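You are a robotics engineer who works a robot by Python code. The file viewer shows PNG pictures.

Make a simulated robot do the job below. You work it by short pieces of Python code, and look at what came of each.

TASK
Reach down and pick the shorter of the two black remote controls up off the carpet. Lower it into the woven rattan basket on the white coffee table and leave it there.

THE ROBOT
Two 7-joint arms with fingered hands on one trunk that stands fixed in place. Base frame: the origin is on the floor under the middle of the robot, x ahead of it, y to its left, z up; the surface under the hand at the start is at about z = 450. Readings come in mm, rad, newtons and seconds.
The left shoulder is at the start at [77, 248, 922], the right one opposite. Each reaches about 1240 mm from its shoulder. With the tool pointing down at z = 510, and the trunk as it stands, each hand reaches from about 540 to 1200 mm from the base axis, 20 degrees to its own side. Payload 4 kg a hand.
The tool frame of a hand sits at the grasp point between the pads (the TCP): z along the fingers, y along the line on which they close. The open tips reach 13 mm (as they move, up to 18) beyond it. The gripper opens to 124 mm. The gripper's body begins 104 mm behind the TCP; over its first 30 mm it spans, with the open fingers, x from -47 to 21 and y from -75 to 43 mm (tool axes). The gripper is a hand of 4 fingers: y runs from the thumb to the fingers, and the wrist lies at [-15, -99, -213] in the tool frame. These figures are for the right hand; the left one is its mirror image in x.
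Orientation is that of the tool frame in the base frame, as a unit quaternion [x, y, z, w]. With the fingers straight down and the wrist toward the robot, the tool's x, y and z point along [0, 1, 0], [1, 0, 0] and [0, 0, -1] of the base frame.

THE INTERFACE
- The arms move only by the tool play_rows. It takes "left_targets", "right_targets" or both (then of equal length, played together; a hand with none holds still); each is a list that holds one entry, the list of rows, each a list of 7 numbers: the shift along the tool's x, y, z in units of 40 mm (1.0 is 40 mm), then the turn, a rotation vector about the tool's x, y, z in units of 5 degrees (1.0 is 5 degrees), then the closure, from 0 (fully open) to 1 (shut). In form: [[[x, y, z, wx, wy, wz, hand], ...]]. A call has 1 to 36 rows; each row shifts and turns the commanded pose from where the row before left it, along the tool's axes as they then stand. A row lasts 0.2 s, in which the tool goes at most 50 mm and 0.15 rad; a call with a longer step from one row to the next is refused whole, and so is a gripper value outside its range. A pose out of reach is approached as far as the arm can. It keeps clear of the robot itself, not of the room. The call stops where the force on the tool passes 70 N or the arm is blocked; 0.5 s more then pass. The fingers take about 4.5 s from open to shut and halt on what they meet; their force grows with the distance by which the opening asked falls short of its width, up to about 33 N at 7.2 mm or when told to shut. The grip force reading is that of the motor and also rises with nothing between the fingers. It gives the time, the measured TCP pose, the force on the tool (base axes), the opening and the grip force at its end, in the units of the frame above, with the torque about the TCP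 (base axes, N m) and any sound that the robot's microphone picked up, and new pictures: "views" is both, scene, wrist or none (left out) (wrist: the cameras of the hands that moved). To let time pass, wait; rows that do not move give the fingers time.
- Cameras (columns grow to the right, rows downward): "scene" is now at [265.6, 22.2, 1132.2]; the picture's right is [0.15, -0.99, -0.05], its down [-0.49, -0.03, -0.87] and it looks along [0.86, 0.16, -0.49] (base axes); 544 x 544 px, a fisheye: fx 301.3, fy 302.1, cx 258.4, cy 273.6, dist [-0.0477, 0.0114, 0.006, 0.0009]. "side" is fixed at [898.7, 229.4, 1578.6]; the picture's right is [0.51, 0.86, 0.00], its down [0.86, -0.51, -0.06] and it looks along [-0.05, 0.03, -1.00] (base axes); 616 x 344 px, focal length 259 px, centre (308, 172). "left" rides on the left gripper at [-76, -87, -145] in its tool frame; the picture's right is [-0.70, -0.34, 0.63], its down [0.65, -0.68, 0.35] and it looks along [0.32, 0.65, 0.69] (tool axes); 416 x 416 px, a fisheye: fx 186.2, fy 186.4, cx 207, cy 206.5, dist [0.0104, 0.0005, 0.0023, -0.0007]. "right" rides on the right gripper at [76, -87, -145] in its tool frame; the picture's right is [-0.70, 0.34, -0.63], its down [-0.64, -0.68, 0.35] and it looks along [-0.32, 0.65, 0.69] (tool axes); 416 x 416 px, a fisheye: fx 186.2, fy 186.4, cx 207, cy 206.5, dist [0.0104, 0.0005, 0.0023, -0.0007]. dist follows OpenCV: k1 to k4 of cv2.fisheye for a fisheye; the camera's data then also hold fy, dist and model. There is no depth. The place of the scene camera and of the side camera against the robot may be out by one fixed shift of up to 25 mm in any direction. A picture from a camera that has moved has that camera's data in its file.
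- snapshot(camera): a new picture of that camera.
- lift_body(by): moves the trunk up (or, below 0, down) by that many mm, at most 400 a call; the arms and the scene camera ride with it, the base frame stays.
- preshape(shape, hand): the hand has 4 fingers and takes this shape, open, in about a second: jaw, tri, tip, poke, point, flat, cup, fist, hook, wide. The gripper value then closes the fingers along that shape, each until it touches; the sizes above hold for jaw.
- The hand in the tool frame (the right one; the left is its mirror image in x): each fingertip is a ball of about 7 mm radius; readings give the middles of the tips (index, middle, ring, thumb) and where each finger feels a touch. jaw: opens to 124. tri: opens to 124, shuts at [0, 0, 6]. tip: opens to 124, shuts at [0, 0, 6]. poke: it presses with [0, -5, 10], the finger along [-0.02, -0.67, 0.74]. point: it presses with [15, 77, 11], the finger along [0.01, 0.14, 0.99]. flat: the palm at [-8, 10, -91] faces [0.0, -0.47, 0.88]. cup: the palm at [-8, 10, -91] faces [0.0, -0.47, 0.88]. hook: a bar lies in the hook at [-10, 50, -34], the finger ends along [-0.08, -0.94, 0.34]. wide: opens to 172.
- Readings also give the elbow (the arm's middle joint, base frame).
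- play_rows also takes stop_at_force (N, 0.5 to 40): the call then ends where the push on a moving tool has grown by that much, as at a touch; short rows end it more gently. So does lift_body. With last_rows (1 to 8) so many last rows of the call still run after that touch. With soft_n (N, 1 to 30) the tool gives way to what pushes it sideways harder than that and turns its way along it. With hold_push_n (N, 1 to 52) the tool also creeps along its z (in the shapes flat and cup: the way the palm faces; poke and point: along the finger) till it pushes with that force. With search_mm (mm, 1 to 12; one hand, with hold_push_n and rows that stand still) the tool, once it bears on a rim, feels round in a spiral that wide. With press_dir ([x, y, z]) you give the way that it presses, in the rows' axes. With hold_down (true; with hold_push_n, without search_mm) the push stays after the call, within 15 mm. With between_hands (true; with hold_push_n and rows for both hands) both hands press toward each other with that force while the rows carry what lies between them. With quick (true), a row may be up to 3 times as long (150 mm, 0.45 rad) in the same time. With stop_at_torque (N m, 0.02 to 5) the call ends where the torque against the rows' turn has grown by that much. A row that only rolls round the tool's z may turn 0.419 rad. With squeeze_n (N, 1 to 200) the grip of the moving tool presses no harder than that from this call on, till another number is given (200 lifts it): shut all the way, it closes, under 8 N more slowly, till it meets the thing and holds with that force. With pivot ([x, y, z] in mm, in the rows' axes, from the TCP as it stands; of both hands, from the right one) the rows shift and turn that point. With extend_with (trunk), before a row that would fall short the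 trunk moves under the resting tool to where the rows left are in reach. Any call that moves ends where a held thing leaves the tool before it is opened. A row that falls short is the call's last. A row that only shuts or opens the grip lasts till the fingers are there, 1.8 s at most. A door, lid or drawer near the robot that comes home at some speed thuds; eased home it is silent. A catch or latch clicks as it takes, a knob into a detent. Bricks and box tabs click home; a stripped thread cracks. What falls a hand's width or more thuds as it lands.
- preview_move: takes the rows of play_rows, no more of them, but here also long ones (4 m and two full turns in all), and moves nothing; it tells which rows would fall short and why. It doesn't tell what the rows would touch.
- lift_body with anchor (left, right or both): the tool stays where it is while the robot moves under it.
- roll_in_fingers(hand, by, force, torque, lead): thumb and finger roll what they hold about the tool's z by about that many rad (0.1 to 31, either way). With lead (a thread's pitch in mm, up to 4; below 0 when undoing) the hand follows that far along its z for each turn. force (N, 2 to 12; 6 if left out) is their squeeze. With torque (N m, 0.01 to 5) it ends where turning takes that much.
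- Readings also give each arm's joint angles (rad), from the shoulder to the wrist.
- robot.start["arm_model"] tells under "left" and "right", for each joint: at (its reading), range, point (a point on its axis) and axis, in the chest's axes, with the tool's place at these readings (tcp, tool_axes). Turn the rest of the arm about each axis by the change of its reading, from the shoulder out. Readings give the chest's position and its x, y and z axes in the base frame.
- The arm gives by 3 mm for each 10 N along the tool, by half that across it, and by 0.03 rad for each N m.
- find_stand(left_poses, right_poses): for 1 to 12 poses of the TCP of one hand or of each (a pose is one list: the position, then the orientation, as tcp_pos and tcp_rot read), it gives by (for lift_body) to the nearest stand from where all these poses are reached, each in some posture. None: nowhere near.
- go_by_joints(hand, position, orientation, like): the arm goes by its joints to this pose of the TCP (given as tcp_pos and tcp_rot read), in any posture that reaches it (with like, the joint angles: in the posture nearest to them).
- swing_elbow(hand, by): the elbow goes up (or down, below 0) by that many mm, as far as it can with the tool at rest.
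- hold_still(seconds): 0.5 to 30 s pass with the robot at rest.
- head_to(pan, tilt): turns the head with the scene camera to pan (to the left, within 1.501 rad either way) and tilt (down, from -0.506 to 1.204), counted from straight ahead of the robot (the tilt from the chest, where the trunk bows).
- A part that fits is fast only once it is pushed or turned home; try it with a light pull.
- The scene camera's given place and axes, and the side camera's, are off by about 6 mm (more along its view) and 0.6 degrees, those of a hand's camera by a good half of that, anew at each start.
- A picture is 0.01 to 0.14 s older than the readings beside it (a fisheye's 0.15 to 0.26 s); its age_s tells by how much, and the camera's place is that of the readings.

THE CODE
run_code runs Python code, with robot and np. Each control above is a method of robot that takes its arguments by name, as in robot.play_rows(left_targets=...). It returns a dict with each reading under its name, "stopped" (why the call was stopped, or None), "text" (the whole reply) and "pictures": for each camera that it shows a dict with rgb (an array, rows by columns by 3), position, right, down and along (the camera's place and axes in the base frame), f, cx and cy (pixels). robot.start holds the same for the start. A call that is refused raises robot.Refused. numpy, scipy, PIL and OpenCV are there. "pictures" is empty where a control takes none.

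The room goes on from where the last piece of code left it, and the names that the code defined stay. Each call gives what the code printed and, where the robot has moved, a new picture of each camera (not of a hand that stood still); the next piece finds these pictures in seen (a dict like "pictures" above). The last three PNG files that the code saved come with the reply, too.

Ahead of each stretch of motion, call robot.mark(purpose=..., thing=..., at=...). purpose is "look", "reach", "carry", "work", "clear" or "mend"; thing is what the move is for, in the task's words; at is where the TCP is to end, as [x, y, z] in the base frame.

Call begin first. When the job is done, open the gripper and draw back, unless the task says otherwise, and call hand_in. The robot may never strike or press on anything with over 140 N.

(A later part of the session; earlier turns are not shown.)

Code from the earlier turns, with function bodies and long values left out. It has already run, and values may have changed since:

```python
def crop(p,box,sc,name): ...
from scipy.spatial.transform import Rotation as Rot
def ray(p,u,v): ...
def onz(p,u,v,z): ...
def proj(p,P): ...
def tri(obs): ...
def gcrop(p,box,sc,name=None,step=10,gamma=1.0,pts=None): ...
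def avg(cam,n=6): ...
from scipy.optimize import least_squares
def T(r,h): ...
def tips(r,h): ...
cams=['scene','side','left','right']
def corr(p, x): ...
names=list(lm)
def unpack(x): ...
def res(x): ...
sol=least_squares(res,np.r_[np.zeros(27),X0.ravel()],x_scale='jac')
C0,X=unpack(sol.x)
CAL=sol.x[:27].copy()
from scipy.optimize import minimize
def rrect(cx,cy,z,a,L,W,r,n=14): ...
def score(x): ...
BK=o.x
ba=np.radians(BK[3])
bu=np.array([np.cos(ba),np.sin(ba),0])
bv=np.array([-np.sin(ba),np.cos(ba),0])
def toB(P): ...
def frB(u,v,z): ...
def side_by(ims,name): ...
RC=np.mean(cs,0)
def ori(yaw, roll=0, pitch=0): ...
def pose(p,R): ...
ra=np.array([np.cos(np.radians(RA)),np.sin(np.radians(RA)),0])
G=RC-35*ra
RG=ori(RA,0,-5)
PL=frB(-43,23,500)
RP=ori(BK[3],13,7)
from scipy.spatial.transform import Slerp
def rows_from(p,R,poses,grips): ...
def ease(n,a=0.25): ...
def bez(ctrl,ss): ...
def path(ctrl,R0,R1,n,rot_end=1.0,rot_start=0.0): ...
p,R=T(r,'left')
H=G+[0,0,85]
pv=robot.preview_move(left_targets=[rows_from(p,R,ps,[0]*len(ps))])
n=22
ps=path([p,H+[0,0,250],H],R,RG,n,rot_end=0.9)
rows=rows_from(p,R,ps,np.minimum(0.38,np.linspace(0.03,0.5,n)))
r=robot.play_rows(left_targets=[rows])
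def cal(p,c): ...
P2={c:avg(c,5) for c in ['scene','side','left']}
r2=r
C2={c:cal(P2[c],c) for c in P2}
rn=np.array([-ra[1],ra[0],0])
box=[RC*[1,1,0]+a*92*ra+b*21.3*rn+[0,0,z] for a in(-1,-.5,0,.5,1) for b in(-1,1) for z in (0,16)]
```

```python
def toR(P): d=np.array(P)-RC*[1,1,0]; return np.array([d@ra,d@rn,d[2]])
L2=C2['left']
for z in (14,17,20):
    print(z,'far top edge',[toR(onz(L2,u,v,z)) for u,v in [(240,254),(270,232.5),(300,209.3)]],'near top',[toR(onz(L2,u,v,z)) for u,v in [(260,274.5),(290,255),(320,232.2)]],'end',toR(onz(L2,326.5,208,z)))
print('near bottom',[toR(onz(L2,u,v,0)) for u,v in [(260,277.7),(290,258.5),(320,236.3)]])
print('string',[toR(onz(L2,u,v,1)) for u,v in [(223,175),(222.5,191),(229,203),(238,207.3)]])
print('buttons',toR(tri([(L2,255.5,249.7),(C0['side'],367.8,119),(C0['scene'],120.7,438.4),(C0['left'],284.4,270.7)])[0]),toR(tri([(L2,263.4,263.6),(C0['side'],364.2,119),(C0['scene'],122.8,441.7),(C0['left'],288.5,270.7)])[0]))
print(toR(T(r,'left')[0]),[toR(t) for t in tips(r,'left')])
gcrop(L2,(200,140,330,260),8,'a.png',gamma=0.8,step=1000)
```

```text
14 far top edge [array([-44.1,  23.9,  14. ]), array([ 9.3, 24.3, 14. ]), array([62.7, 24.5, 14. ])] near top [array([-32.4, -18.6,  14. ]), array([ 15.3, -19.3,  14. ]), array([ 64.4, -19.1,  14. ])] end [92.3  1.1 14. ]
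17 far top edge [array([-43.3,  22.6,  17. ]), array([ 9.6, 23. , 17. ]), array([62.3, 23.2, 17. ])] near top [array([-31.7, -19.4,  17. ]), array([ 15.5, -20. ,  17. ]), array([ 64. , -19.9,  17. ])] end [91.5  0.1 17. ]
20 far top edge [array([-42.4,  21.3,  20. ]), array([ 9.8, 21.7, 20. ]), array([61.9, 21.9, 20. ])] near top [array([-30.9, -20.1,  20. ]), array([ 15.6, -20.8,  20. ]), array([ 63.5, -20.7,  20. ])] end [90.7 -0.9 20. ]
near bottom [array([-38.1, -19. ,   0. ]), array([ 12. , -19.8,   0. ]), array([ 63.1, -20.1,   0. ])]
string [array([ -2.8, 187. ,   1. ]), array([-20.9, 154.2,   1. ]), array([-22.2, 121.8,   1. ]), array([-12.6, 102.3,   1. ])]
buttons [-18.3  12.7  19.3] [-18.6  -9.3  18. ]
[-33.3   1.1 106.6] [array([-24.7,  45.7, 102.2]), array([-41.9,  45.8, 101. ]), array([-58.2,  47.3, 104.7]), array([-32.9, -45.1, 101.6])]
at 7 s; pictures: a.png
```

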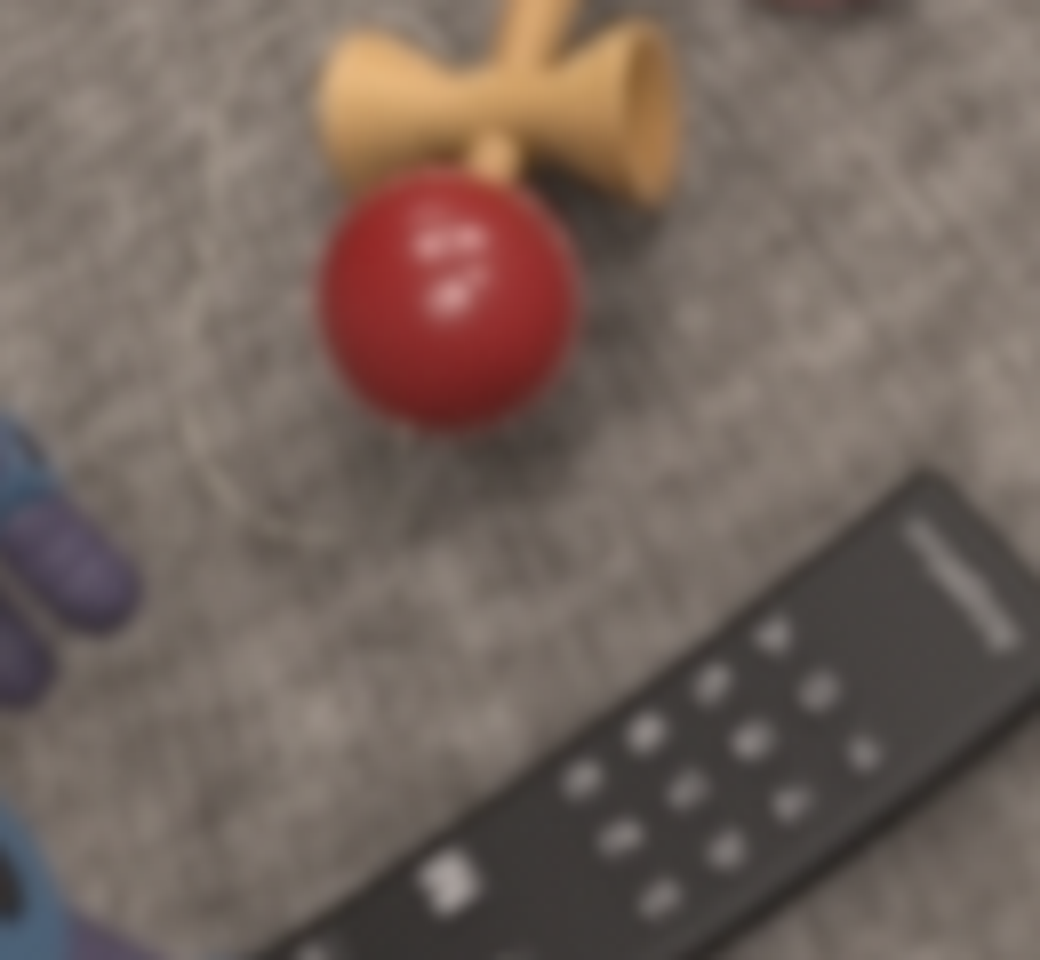

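```python
def onx(C,r,u,v,x):
    p,R=T(r,'left'); o,d=ray(C,u,v); o=R.T@(o-p); d=R.T@d; return o+d*(x-o[0])/d[0]
for n_,u,v,x in [('tMCP',198.5,249.5,-13.1),('tIP',231,269,-9.3),('iDIP',203,195.5,-13.2),('iPIP',186.5,179.5,-17.3)]: print(n_,onx(L2,r,u,v,x))
gcrop(L2,(0,140,276,370),4,'a.png',gamma=0.6,step=20)
# flange outline from the right hand, seen from above and from the head
pR,RR=T(r,'right')
ax=np.array([0,.602,.799]);e1=np.array([1.,0,0]);e2=np.array([0,.799,-.602])
def ring(t,rad,sx=-15): return [np.array([sx,-99,-213])+t*ax+rad*(np.cos(a)*e1+np.sin(a)*e2) for a in np.linspace(0,2*np.pi,24,endpoint=False)]
pts=[pR+RR@q for q in ring(60,38)+ring(85,34)]
side_by([gcrop(C2['side'],(115,185,225,280),7,None,gamma=0.7,pts=pts,step=1000),gcrop(C2['scene'],(340,55,470,220),5,None,gamma=0.7,pts=pts,step=1000)],'b.png')
```

```text
tMCP [-13.1 -22.1 -53.7]
tIP [ -9.3 -30.7 -13.7]
iDIP [-13.2  62.1  -7. ]
iPIP [-17.3  66.2 -36. ]
at 7 s; pictures: a.png, b.png
```

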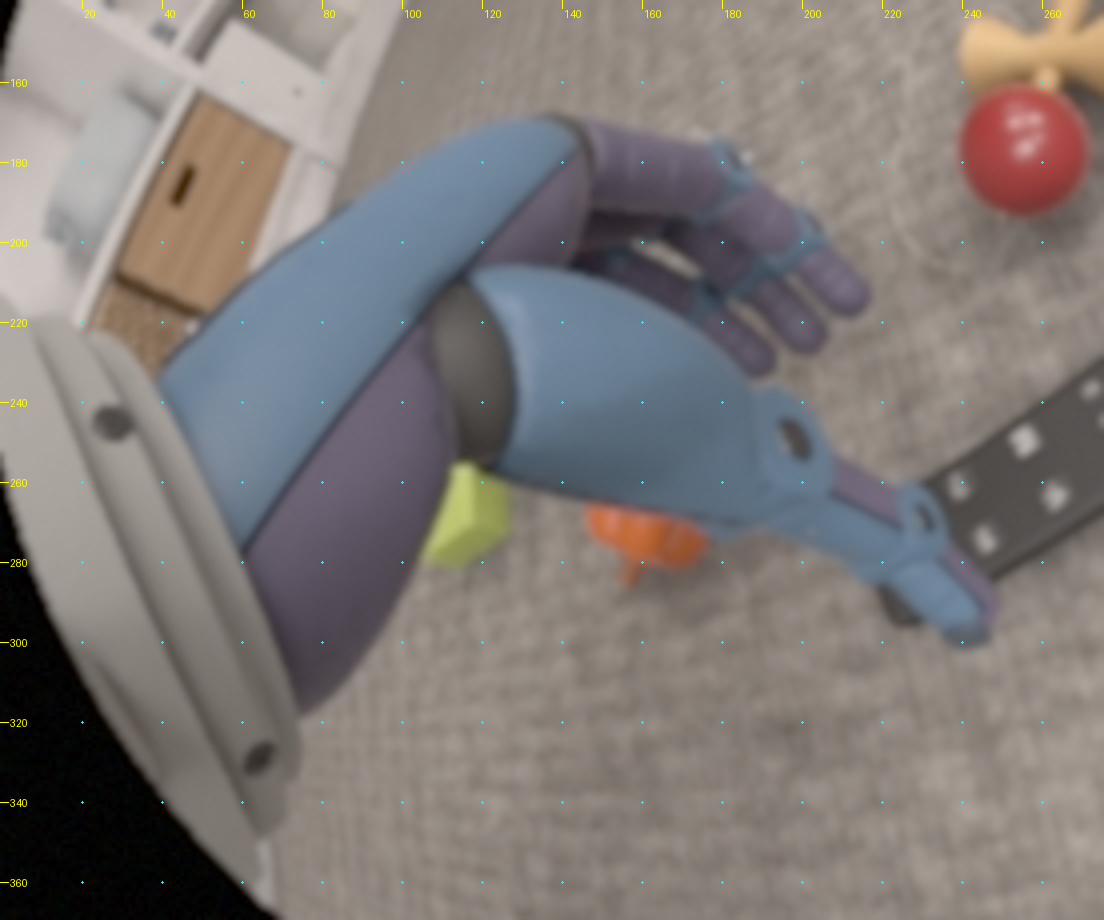

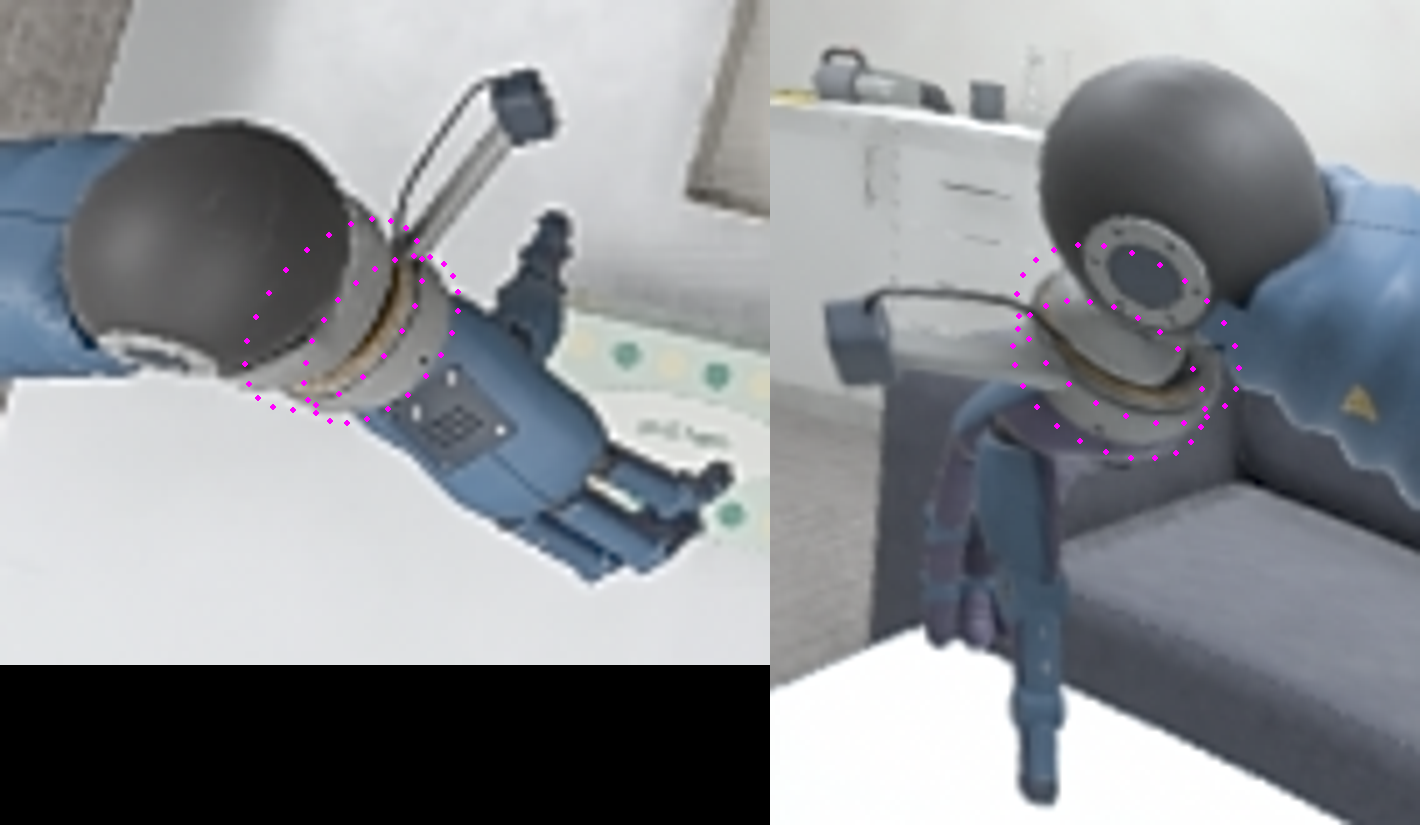

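```python
G=RC-33*ra+1.7*rn; G[2]=14
p,R=T(r,'left')
ps=path([p,G],R,RG,7)
rows=rows_from(p,R,ps,np.linspace(0.40,0.50,7))
robot.mark(purpose="reach",thing="the shorter black remote control",at=[float(x) for x in G])
r=robot.play_rows(left_targets=[rows])
def show(r):
    print('stopped',r['stopped']); print('\n'.join(l for l in r['text'].split('\n') if not l.startswith(('right','chest','head','trunk'))))
show(r)
p,R=T(r,'left')
if np.linalg.norm(p-G)<2.0 and np.linalg.norm(r['left_contact_force'])<5:
    r=robot.play_rows(left_targets=[[[0,0,0,0,0,0,1.0]]*2],squeeze_n=20); show(r)
```

```text
stopped None
t: 9.1
left_tcp_pos: [714.6, 755.8, 14.4]
left_tcp_rot: [0.29, 0.956, -0.011, 0.043]
left_contact_force: [-0.1, 0.6, 2.2]
left_ft_torque: [-0.04, 0.04, 0.0]
left_grip_width: 61.3
left_finger_force: 0.0
left_shape: jaw
left_fingertips: [[-7.8, 37.3, 5.6], [8.8, 37.0, 4.0], [24.7, 39.2, 0.0], [0.1, -38.2, 6.3]]
left_touch: [-, [13.0, 34.6, 12.1], -, [0.5, -36.3, 11.3]]
left_joint angles: [0.653, 0.553, 0.108, 1.114, 0.101, -0.813, 0.904]
left_elbow: [198.2, 523.7, 365.7]
left joints allow a turn about the tool's z of: [0.698, -1.92]
stopped None
t: 11.0
left_tcp_pos: [716.5, 756.0, 13.3]
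left_tcp_rot: [0.29, 0.956, -0.011, 0.044]
left_contact_force: [-1.1, -1.8, 4.9]
left_mean force: [-0.05, 0.1, 3.55]
left_ft_torque: [-0.05, 0.01, -0.03]
left_grip_width: 48.5
left_finger_force: 19.8
left_shape: jaw
left_fingertips: [[-7.7, 27.2, 5.5], [9.2, 27.3, 5.1], [26.2, 26.7, 0.1], [0.2, -36.7, 6.7]]
left_touch: [[-7.4, 21.9, 5.6], [9.2, 22.0, 4.5], [25.9, 21.9, -0.3], [-1.6, -24.8, -3.1]]
left_joint angles: [0.651, 0.553, 0.108, 1.115, 0.103, -0.813, 0.902]
left_elbow: [199.9, 525.9, 364.8]
left joints allow a turn about the tool's z of: [0.698, -1.92]
at 11 s; pictures: scene, left, side
```

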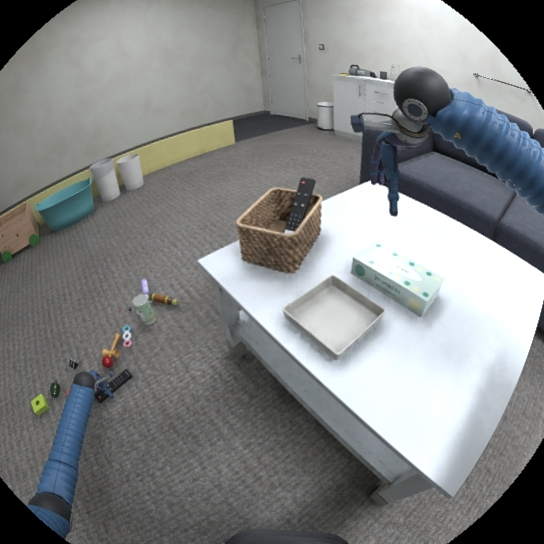

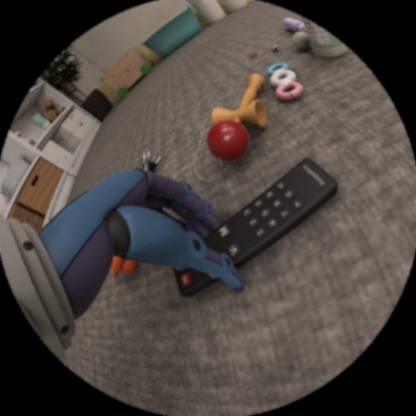

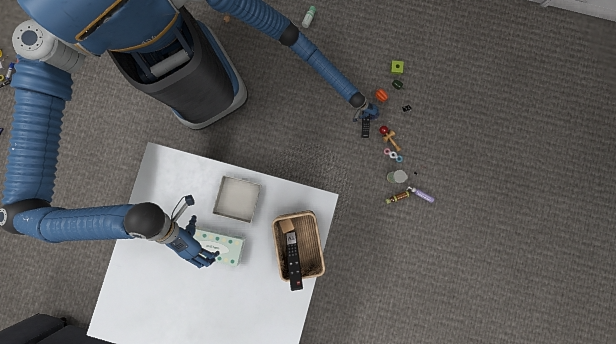

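```python
P3={c:avg(c,4) for c in ['left']}; r3=r
gcrop(cal(P3['left'],'left'),(130,140,350,310),6,'a.png',gamma=0.55,step=20)
p,R=T(r,'left')
robot.mark(purpose="carry",thing="the shorter black remote control",at=[float(x) for x in PL])
ps=path([p,p+[0,0,35]],R,R,5)
r=robot.play_rows(left_targets=[rows_from(p,R,ps,[1]*5)]); show(r)
P4={c:avg(c,4) for c in ['left','side','scene']}; r4=r
gcrop(cal(P4['left'],'left'),(130,140,350,310),6,'b.png',gamma=0.55,step=20)
```

```text
stopped None
t: 12.3
left_tcp_pos: [715.6, 756.0, 47.2]
left_tcp_rot: [0.29, 0.956, -0.01, 0.043]
left_contact_force: [0.3, 0.3, -0.5]
left_ft_torque: [0.03, -0.01, 0.01]
left_grip_width: 48.2
left_finger_force: 20.2
left_shape: jaw
left_fingertips: [[-6.9, 26.8, 5.7], [9.2, 27.3, 5.1], [26.2, 26.7, 0.1], [-0.5, -35.3, 6.9]]
left_touch: [[-8.0, 22.5, 4.8], [9.2, 22.6, 5.3], [25.8, 21.5, 0.5], [-0.3, -23.0, -4.0]]
left_joint angles: [0.623, 0.581, 0.112, 1.208, 0.126, -0.887, 0.915]
left_elbow: [186.3, 536.3, 372.3]
left joints allow a turn about the tool's z of: [2.269, -2.094]
at 12 s; pictures: scene, left, side, a.png, b.png
```

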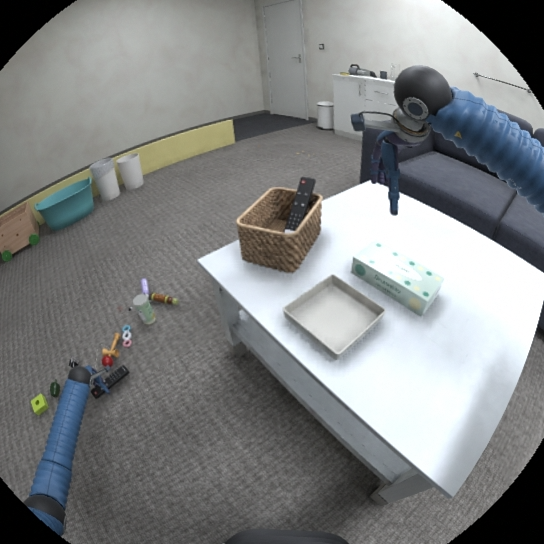

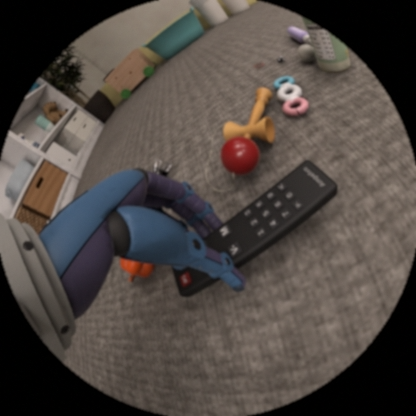

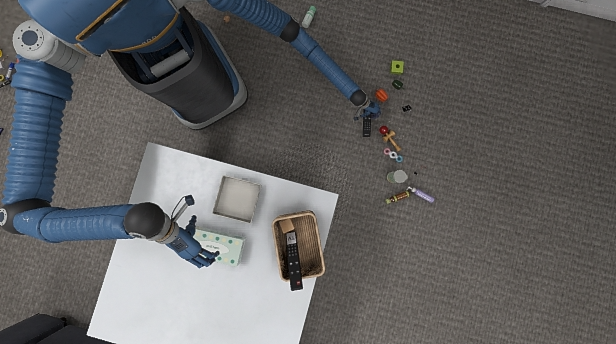

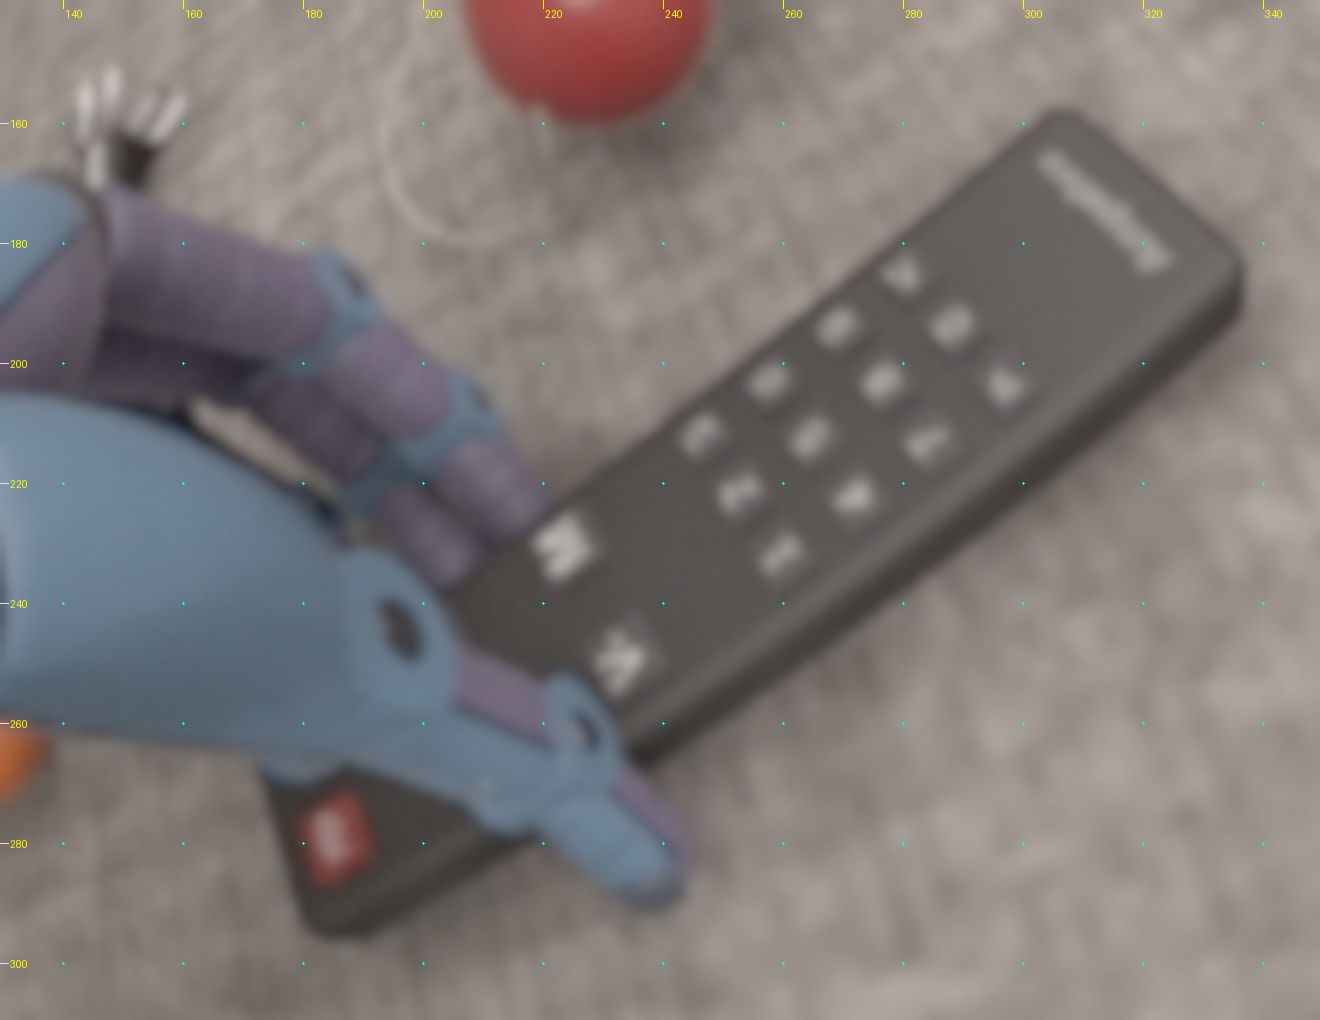

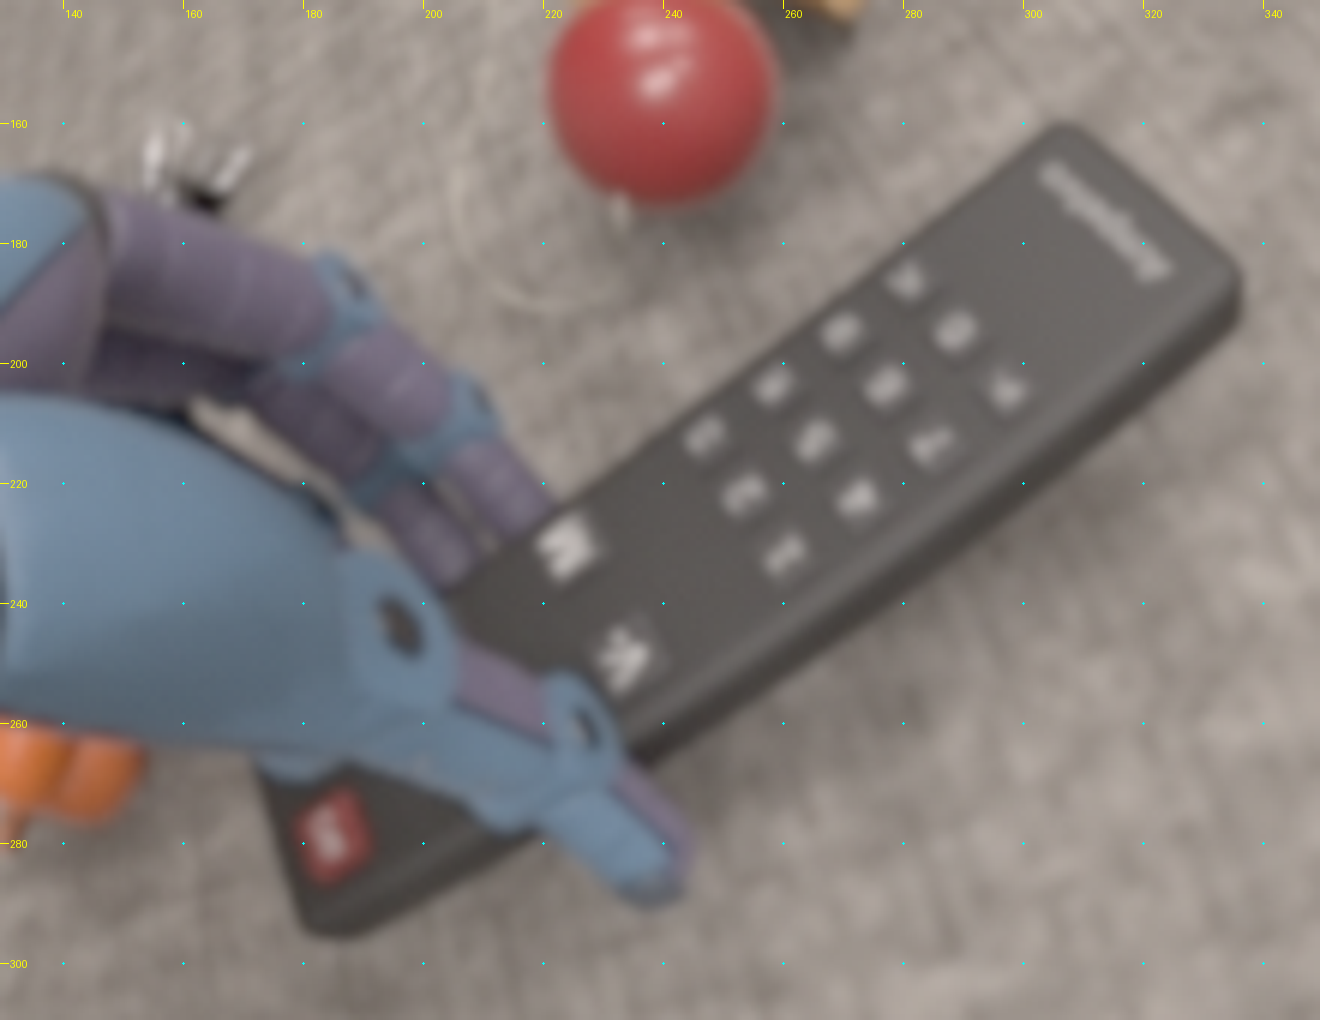

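```python
L4=cal(P4['left'],'left')
for n_,u,v,x in [('tMCP',196,244,-13.1),('tIP',227.3,260.7,-9.3),('iDIP',209.5,206.5,-13.2),('iDIP',209.5,206.5,-16),('iPIP',188,187,-17.3),('iPIP',188,187,-20)]: print(n_,onx(L4,r4,u,v,x))
p3,R3=T(r3,'left')
rc_t=R3.T@(RC*[1,1,0]+1.7*rn+[0,0,9]-p3); Rr_t=R3.T@np.array([ra,rn,[0,0,1]]).T@Rot.from_euler('y',1.2,degrees=True).as_matrix()
rc_t=rc_t+[0,0,0.7]
print(rc_t,Rr_t)
def chain(pts,n=5):
    out=[]
    for a,b in zip(pts[:-1],pts[1:]):
        out+=list(np.linspace(a,b,n))
    return out
def hand(op=3):
    s=[]
    s+=chain([(-10,37,-90,10),(-9,57+op*.5,-40,9.5),(-8,45+op*.8,-9,8),(-7.5,27+op,5.5,7)])
    s+=chain([(13,38,-89,10),(11,65+op*.5,-42,9.5),(10,48+op*.8,-9,8),(9.2,27.3+op,5.1,7)])
    s+=chain([(36,35,-91,10),(32,59+op*.5,-44,9.5),(28,45+op*.8,-13,8),(26,26.7+op,0,7)])
    s+=chain([(0,-12.6,-106.5,15),(0,-15,-82,18),(0,-18-op*.4,-54,13),(0,-22-op*.8,-14,10),(0,-35.5-op,7,7.5)])
    axx=np.array([0,.602,.799])
    for t,rad in [(82,30),(70,31),(60,33),(40,36)]:
        s+=[np.r_[q,4] for q in ring(t,rad,15)]
    s+=[np.array([15,-99,-213,50])]
    for x in (-8,13,34): s+=chain([(x*.7+4,-38,-130,14),(x,-5,-115,15),(x,30,-94,13)])
    s+=chain([(-15,-65,-160,10),(-78,-90,-152,10)])+[np.array([-79,-92,-151,20])]
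    return np.array(s,float)
HS=hand()
rem=np.array([rc_t+Rr_t@np.array([a*89,b*18.5,c*6]) for a in np.linspace(-1,1,21) for b in(-1,1) for c in(-1,1)]); RS=np.c_[rem,np.full(len(rem),3.)]
def sdbox(P,c,Rm,h):
    q=np.abs((P-c)@Rm)-h; return np.linalg.norm(np.maximum(q,0),axis=1)+np.minimum(q.max(1),0)
la=np.array([184.7,4.2,134.1]);la/=np.linalg.norm(la); lv=np.cross([0,0,1],la);lv/=np.linalg.norm(lv); lnn=np.cross(la,lv)
lc=np.array([141.6,-5.6,609.6])-la*116.5-lv*22.2-lnn*9.5
def dists(P):
    q=np.abs(P[:,:2])-[BK[4]/2-25,BK[5]/2-25]; d2=np.linalg.norm(np.maximum(q,0),axis=1)+np.minimum(q.max(1),0)-25
    wall=np.hypot(d2,np.maximum(P[:,2]-571.4,0))-4.5
    rim=np.hypot(d2,P[:,2]-571.4)-5.5
    return np.c_[np.minimum(wall,rim),sdbox(P,lc,np.array([la,lv,lnn]).T,[116.5,22.5,9.5]),sdbox(P,[-80.7,-35.2,480],Rot.from_euler('z',11.5,degrees=True).as_matrix(),[24,24,26])]
def place(Sx,x): return Sx[:,:3]@ori(x[3],x[4],x[5]).T+x[:3]
FZ=454
def clr(x,Sx): return dists(place(Sx,x))-Sx[:,3:4]
for margin in (2,4,6):
  best=None
  for r0 in (15,25,32):
    cons=[dict(type='ineq',fun=lambda x:np.r_[clr(x,HS).min(1),clr(x,RS).min(1)]-margin),dict(type='ineq',fun=lambda x:place(RS,x)[:,2]-3-FZ)]
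    o=minimize(lambda x:place(RS,x)[:,2].mean(),[-38,24,510,0,r0,8],constraints=cons,bounds=[(-70,0),(0,50),(460,560),(-20,20),(0,45),(-15,30)],method='SLSQP')
    if o.success: print(margin,o.x,'CoM drop',round(o.fun-FZ-9,1),'lowest',round(place(RS,o.x)[:,2].min()-3-FZ,1),clr(o.x,HS).min(0),clr(o.x,RS).min(0))
```

```text
tMCP [-13.1 -18.5 -55.5]
tIP [ -9.3 -23.2 -15.2]
iDIP [-13.2  43.1  -7.2]
iDIP [-16.   37.2 -13.6]
iPIP [-17.3  48.8 -41.7]
iPIP [-20.   42.4 -46.6]
[-31.7   0.2   7.9] [[-1.  -0.  -0.1]
 [-0.   1.   0. ]
 [ 0.1  0.  -1. ]]
2 [-46.1  14.9 499.5  -2.2  15.9   7.2] CoM drop 25.1 lowest 0.0 [2. 2. 2.] [6.3 2.  2. ]
2 [-46.1  14.9 499.5  -2.2  15.9   7.2] CoM drop 25.1 lowest -0.0 [2. 2. 2.] [6.3 2.  2. ]
2 [-50.4  29.6 490.8   1.3  29.3   2. ] CoM drop 19.9 lowest 0.0 [2. 2. 2.] [ 3.1 20.3 15.8]
4 [-43.1  16.9 505.5  -3.1  20.4   9.8] CoM drop 29.9 lowest -0.0 [4. 4. 4.] [9. 4. 4.]
4 [-43.1  16.9 505.5  -3.1  20.4   9.8] CoM drop 29.9 lowest -0.0 [4. 4. 4.] [9. 4. 4.]
4 [-42.3  28.2 501.6 -12.5  31.3   7.3] CoM drop 28.1 lowest -0.0 [4. 4. 4.] [ 8.7 10.1 18.4]
6 [-40.9  17.7 510.4  -2.1  22.6  12.1] CoM drop 33.7 lowest 0.0 [6. 6. 6.] [11.3  6.   6. ]
6 [-40.9  17.7 510.4  -2.1  22.6  12.1] CoM drop 33.7 lowest 0.0 [6. 6. 6.] [11.3  6.   6. ]
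6 [-38.8  27.3 507.1 -15.   32.1  10. ] CoM drop 32.1 lowest 0.0 [6. 6. 6.] [12.   7.5 19. ]
at 12 s; pictures: none, as the robot has not moved
```

```python
p,R=T(r,'left')
RP=ori(BK[3]-1,20,7); PL=frB(-43,22,498); HV=frB(-43,22,645)
n=32
ps=path([p,p+[0,0,520],HV+[-90,260,70],HV],R,RP,n,rot_start=0.1,rot_end=0.92)
mn=1e9
for q,Q in ps:
    W=np.r_[HS,RS][:,:3]@Q.T+q; Bq=np.array([toB(w) for w in W]); mn=min(mn,(dists(Bq)-np.r_[HS,RS][:,3:4]).min())
print('min clearance to basket',mn); print(np.array([q for q,Q in ps])[::3])
rows=rows_from(p,R,ps,[1]*n); print(np.linalg.norm(np.array(rows)[:,:3],axis=1).max()*40)
pv=robot.preview_move(left_targets=[rows_from(p,R,ps+[((HV+PL)/2,RP),(PL,RP)],[1]*(n+2))]); print(pv['text'])
if pv['text'].startswith('every row') and mn>15:
    robot.mark(purpose="carry",thing="the shorter black remote control",at=[float(x) for x in PL])
    r=robot.play_rows(left_targets=[rows]); show(r)
```

```text
min clearance to basket 35.89384991066823
[[ 715.6  756.    50.1]
 [ 716.2  755.    93. ]
 [ 722.   745.8  186.5]
 [ 741.5  714.1  314.9]
 [ 776.2  656.5  433.7]
 [ 824.1  574.5  531.6]
 [ 880.7  473.   603.2]
 [ 940.9  358.4  646.6]
 [ 998.1  238.5  661.3]
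 [1034.3  152.3  654.2]
 [1048.7  113.1  645.7]]
45.59375526740211
every row is in reach
left fingertips at the last pose, as now bent (base frame): [[1065.0, 132.0, 503.0], [1050.0, 138.0, 505.0], [1035.0, 143.0, 511.0], [1035.0, 82.0, 481.0]]
stopped None
t: 19.6
left_tcp_pos: [1049.3, 109.6, 645.8]
left_tcp_rot: [0.197, 0.963, 0.181, -0.026]
left_contact_force: [0.3, 0.5, -0.4]
left_ft_torque: [0.06, 0.01, 0.0]
left_grip_width: 46.8
left_finger_force: 19.8
left_shape: jaw
left_fingertips: [[-7.9, 26.5, 5.1], [10.2, 27.0, 5.6], [24.6, 27.3, 0.8], [-0.8, -35.3, 6.7]]
left_touch: [[-7.8, 23.6, 5.6], [10.0, 22.2, 4.4], [25.8, 21.9, 0.5], [-3.0, -23.7, -4.1]]
left_joint angles: [1.726, -0.099, -0.545, 0.955, -0.6, -2.023, 1.147]
left_elbow: [599.2, 174.6, 636.6]
left joints allow a turn about the tool's z of: [3.142, -0.524]
at 20 s; pictures: scene, left, side
```

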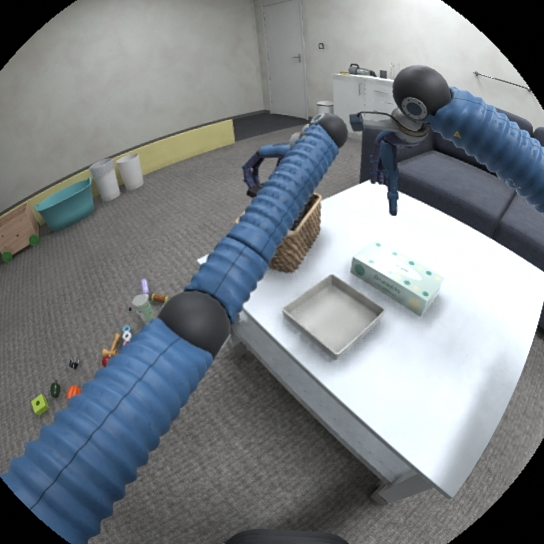

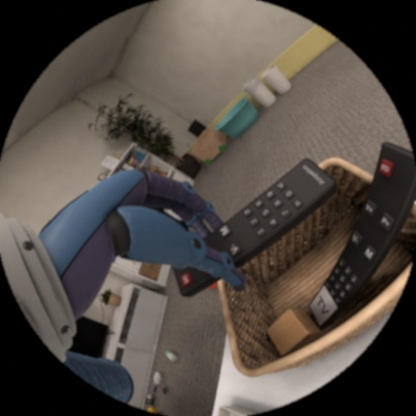

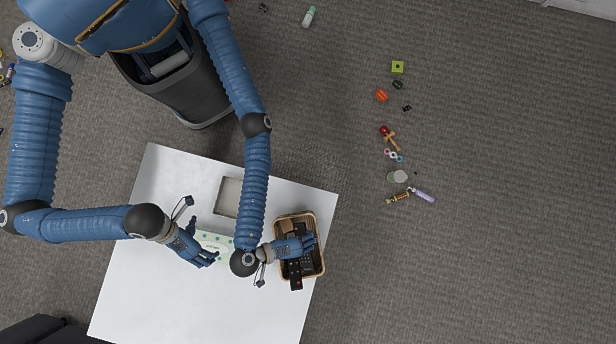

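```python
P5={c:avg(c,5) for c in cams}; r5=r; C5={c:cal(P5[c],c) for c in cams}
p,R=T(r,'left'); print('rot err',np.degrees(Rot.from_matrix(RP.T@R).as_rotvec()),toB(p),r['right_tcp_pos'])
Q,_=rrect(BK[0],BK[1],BK[2],ba,*BK[4:])
remc=[p+R@(rc_t+Rr_t@np.array([a*92,b*21.3,c*8.5])) for a in(-1,1) for b in(-1,1) for c in(-1,1)]
jt=[p+R@np.array(q) for q in [(-10,37,-90),(-9,49,-40),(-8,43,-9),(11,57,-42),(0,-18,-54),(0,-22,-14),(15,-99,-213),(-76,-87,-145)]]
lms=[X[names.index(n)] for n in ['red2','b1','b2','labL','labLow','topL','topR','block']]
allp=list(Q)+remc+jt+lms+list(tips(r,'left'))
gcrop(C5['left'],(160,130,416,390),5,'a.png',gamma=0.65,pts=list(Q)+remc+lms+list(tips(r,'left')),step=20)
side_by([gcrop(C5['side'],(225,195,345,300),8,None,gamma=0.7,pts=allp,step=1000),gcrop(C5['scene'],(225,105,355,235),6,None,gamma=0.7,pts=allp,step=1000)],'b.png')
gcrop(C5['right'],(20,0,320,230),4,'c.png',gamma=0.7,pts=allp,step=20)
```

```text
rot err [ 0.  -0.1  0.3] [-42.9  21.1 645.8] [865.2, -148.4, 729.1]
at 20 s; pictures: a.png, b.png, c.png
```

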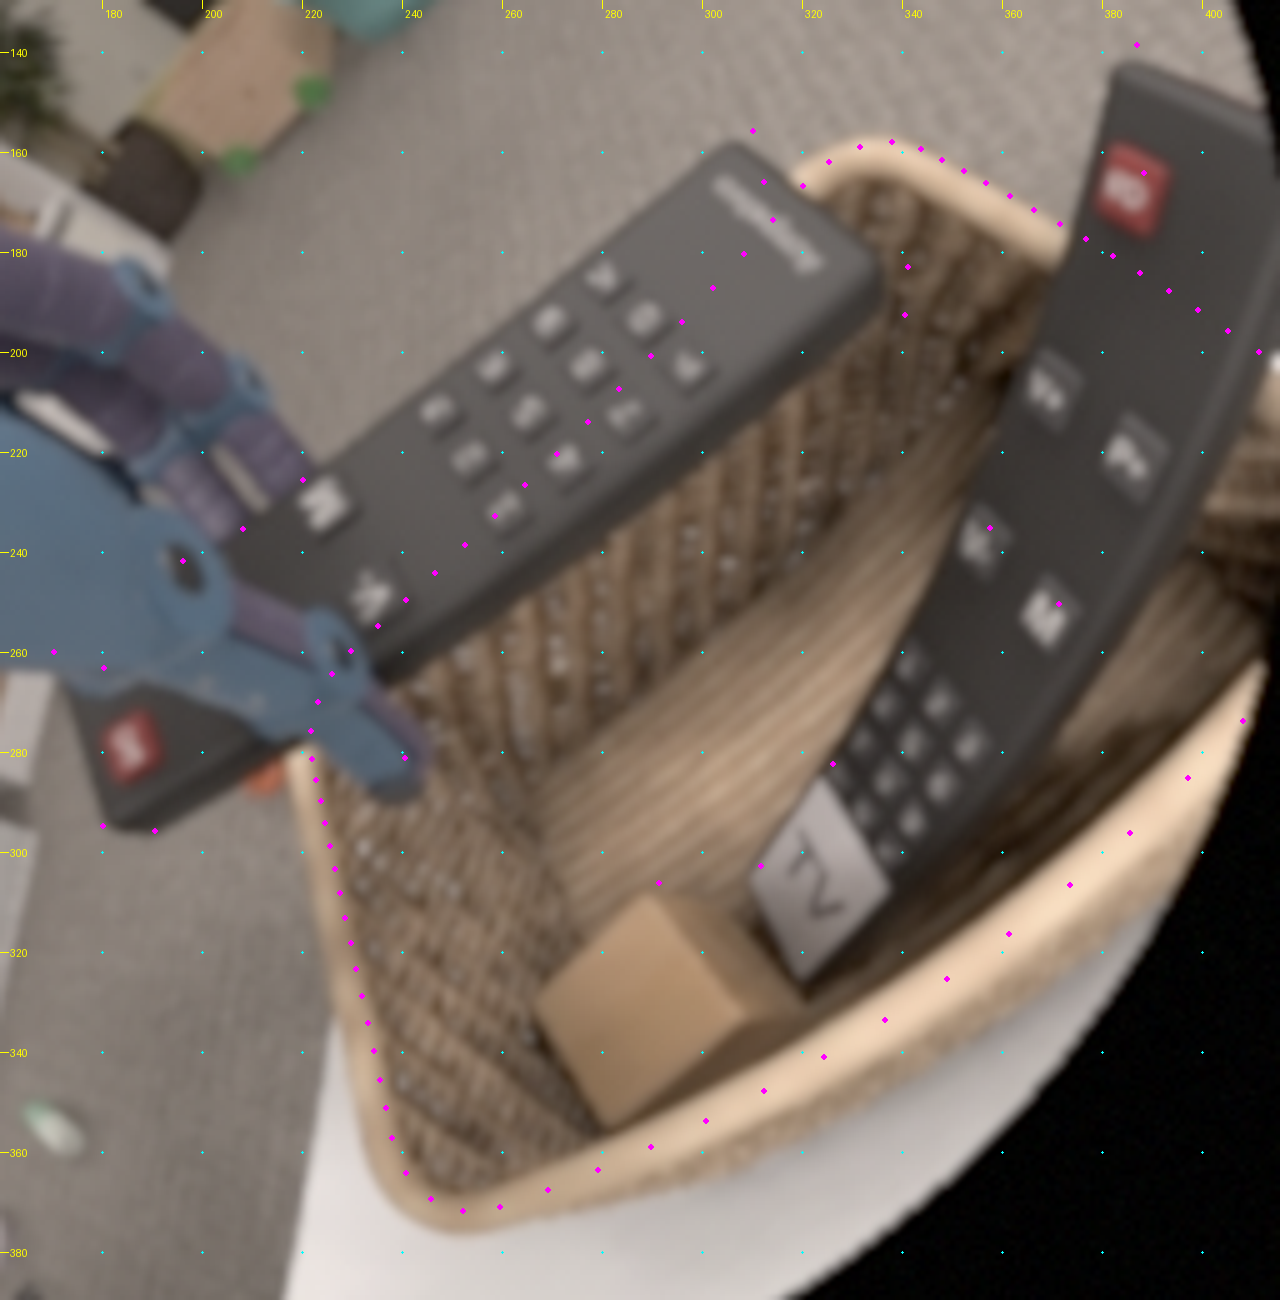

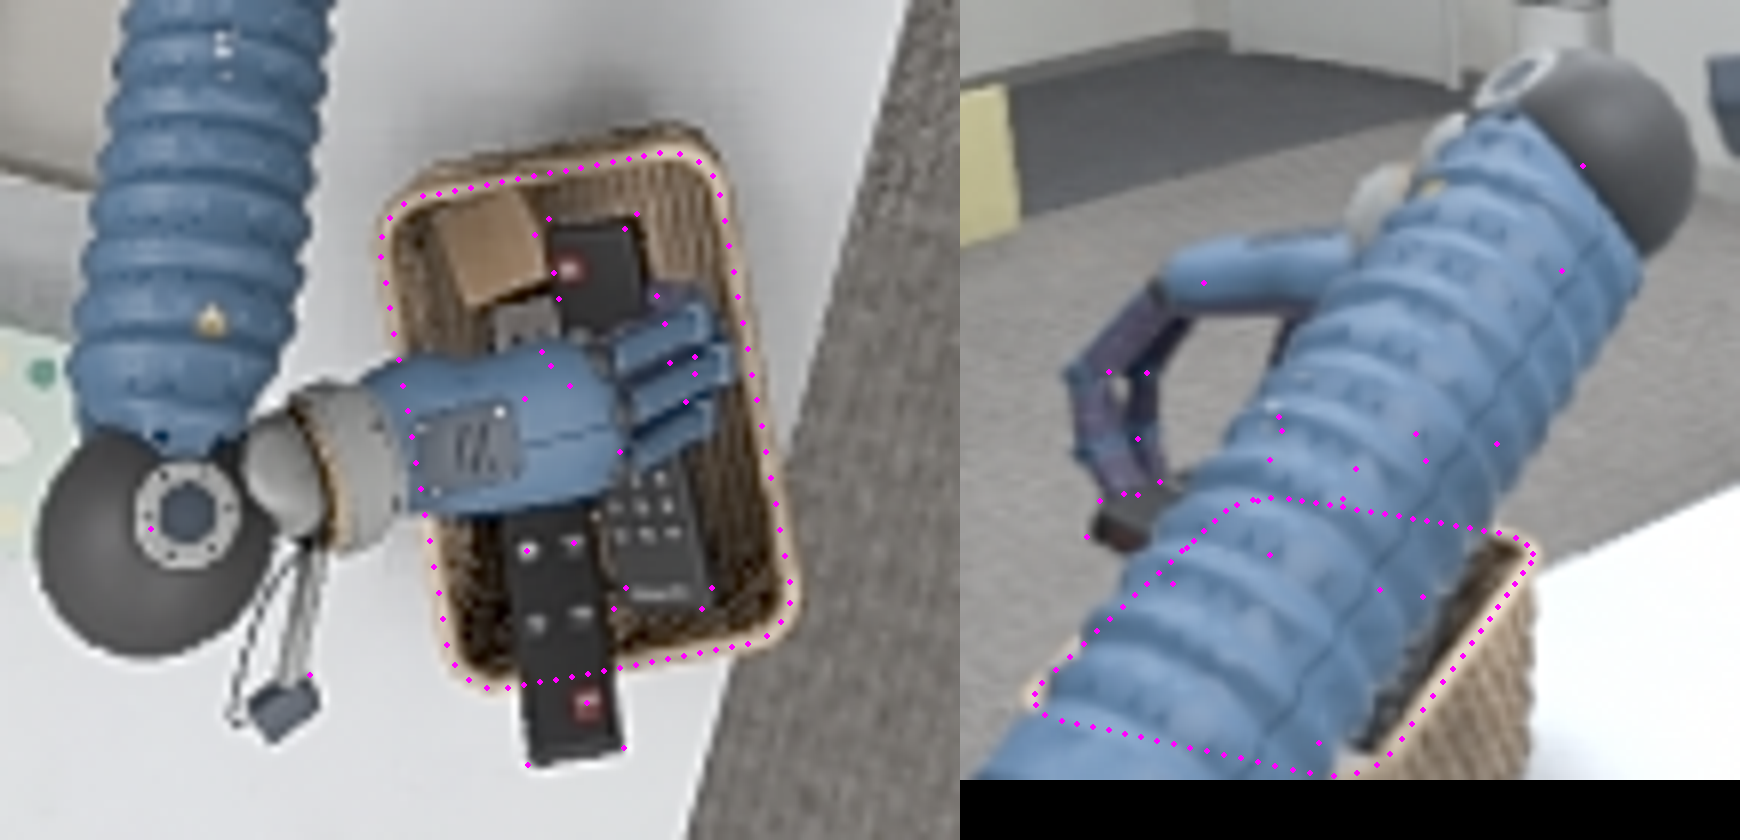

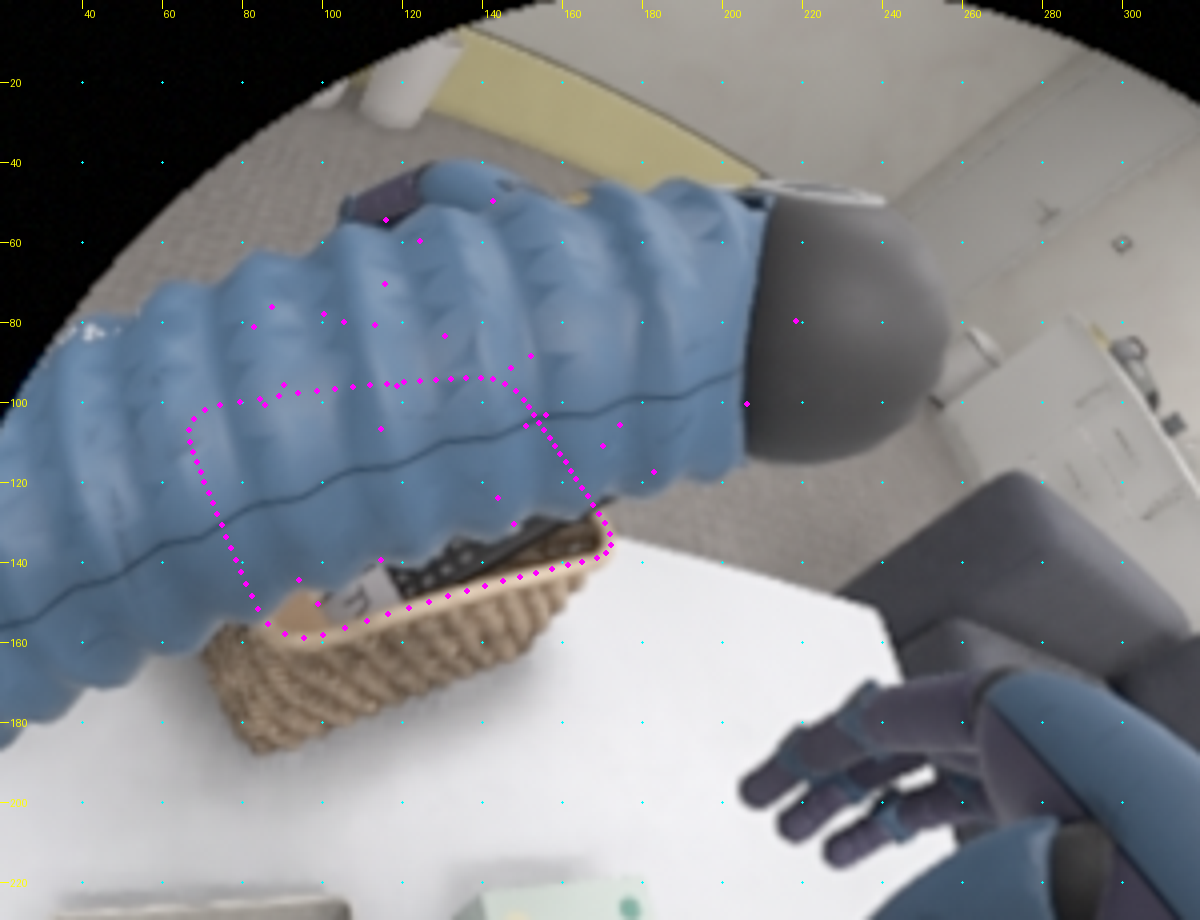

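```python
obs5=dict(red2=(385.8,167.3),b1=(369,252.5),b2=(355.3,237.5),labL=(324.3,284.7),labLow=(309.3,305),block=(289.5,307.8))
obs2=dict(ball=(255.5,176.7))
tl5=tips(r5,'left'); tl2=tips(r2,'left')
def res2(x):
    r_=list(res(x)); C,X=unpack(x)
    l5=corr(P5['left'],x[12:18]); l2=corr(P2['left'],x[12:18])
    for n_,uv in obs5.items(): r_+=list((proj(l5,X[names.index(n_)])-uv)/0.8)
    r_+=list((proj(l2,X[1])-obs2['ball'])/0.8)
    for P,uv in zip(tl2,[(211.3,213),(200.7,222.3),(188.3,228.3),(241.8,291)]): r_+=list((proj(l2,P)-uv)/0.8)
    r_+=list((proj(l5,tl5[3])-(237.7,281.5))/1.0)
    return np.array(r_)
sol2=least_squares(res2,sol.x,x_scale='jac'); Cn,Xn=unpack(sol2.x); print(sol2.cost,sol2.x[12:15],np.degrees(sol2.x[15:18]))
for n_ in list(obs5)+['tcorner']: i=names.index(n_); print(n_,toB(X[i]),toB(Xn[i]))
L5=corr(P5['left'],sol2.x[12:18])
def onplane(C,u,v,axis,val):
    o,d=ray(C,u,v); o=toB(o); d=np.array([d@bu,d@bv,d[2]]); return o+d*(val-o[axis])/d[axis]
print('floor/left wall',[onplane(L5,u,v,1,79) for u,v in [(278,278),(300,259),(330,236)]])
print('block top',[onplane(L5,u,v,2,toB(Xn[names.index('block')])[2]) for u,v in [(289.5,307.8),(309.3,333),(281.5,355.5),(266.3,330)]])
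print('block foot',onplane(L5,321,330,1,-53))
print('rim',[onplane(L5,u,v,2,571) for u,v in [(220,290),(226.5,330),(300,353),(360,316),(350,165),(368,176),(322,165)]])
gcrop(L5,(230,200,380,370),7,'a.png',gamma=0.65,step=20)
```

```text
29.930167419117918 [-2.9 -1.2  3. ] [-0.   0.3 -0.4]
red2 [120.3 -19.  604.7] [116.5 -20.1 606.3]
b1 [ 59.8 -39.3 559.8] [ 57.3 -40.2 561.2]
b2 [ 60.3 -16.3 559.1] [ 57.6 -17.4 560.6]
labL [ -3.8  -9.5 505.8] [ -6.3 -11.1 507.4]
labLow [-43.1  -9.8 475.5] [-46.  -11.8 478.8]
block [-61.8  -7.3 506.2] [-63.9  -8.7 507.9]
tcorner [-164.8  206.5  444.9] [-166.7  204.7  446.7]
floor/left wall [array([-84.4,  79. , 453.2]), array([-28.7,  79. , 454.9]), array([ 38.3,  79. , 441.9])]
block top [array([-63.9,  -8.8, 507.9]), array([-52.7, -55.8, 507.9]), array([-100.6,  -65.9,  507.9]), array([-111. ,  -19.9,  507.9])]
block foot [-50.1 -53.  469.2]
rim [array([-125.6,   47. ,  571. ]), array([-128.1,  -17.3,  571. ]), array([-44. , -82.7, 571. ]), array([ 18.4, -82.8, 571. ]), array([116.7,  44.5, 571. ]), array([115.8,  14. , 571. ]), array([ 98. ,  82.7, 571. ])]
at 20 s; pictures: a.png
```

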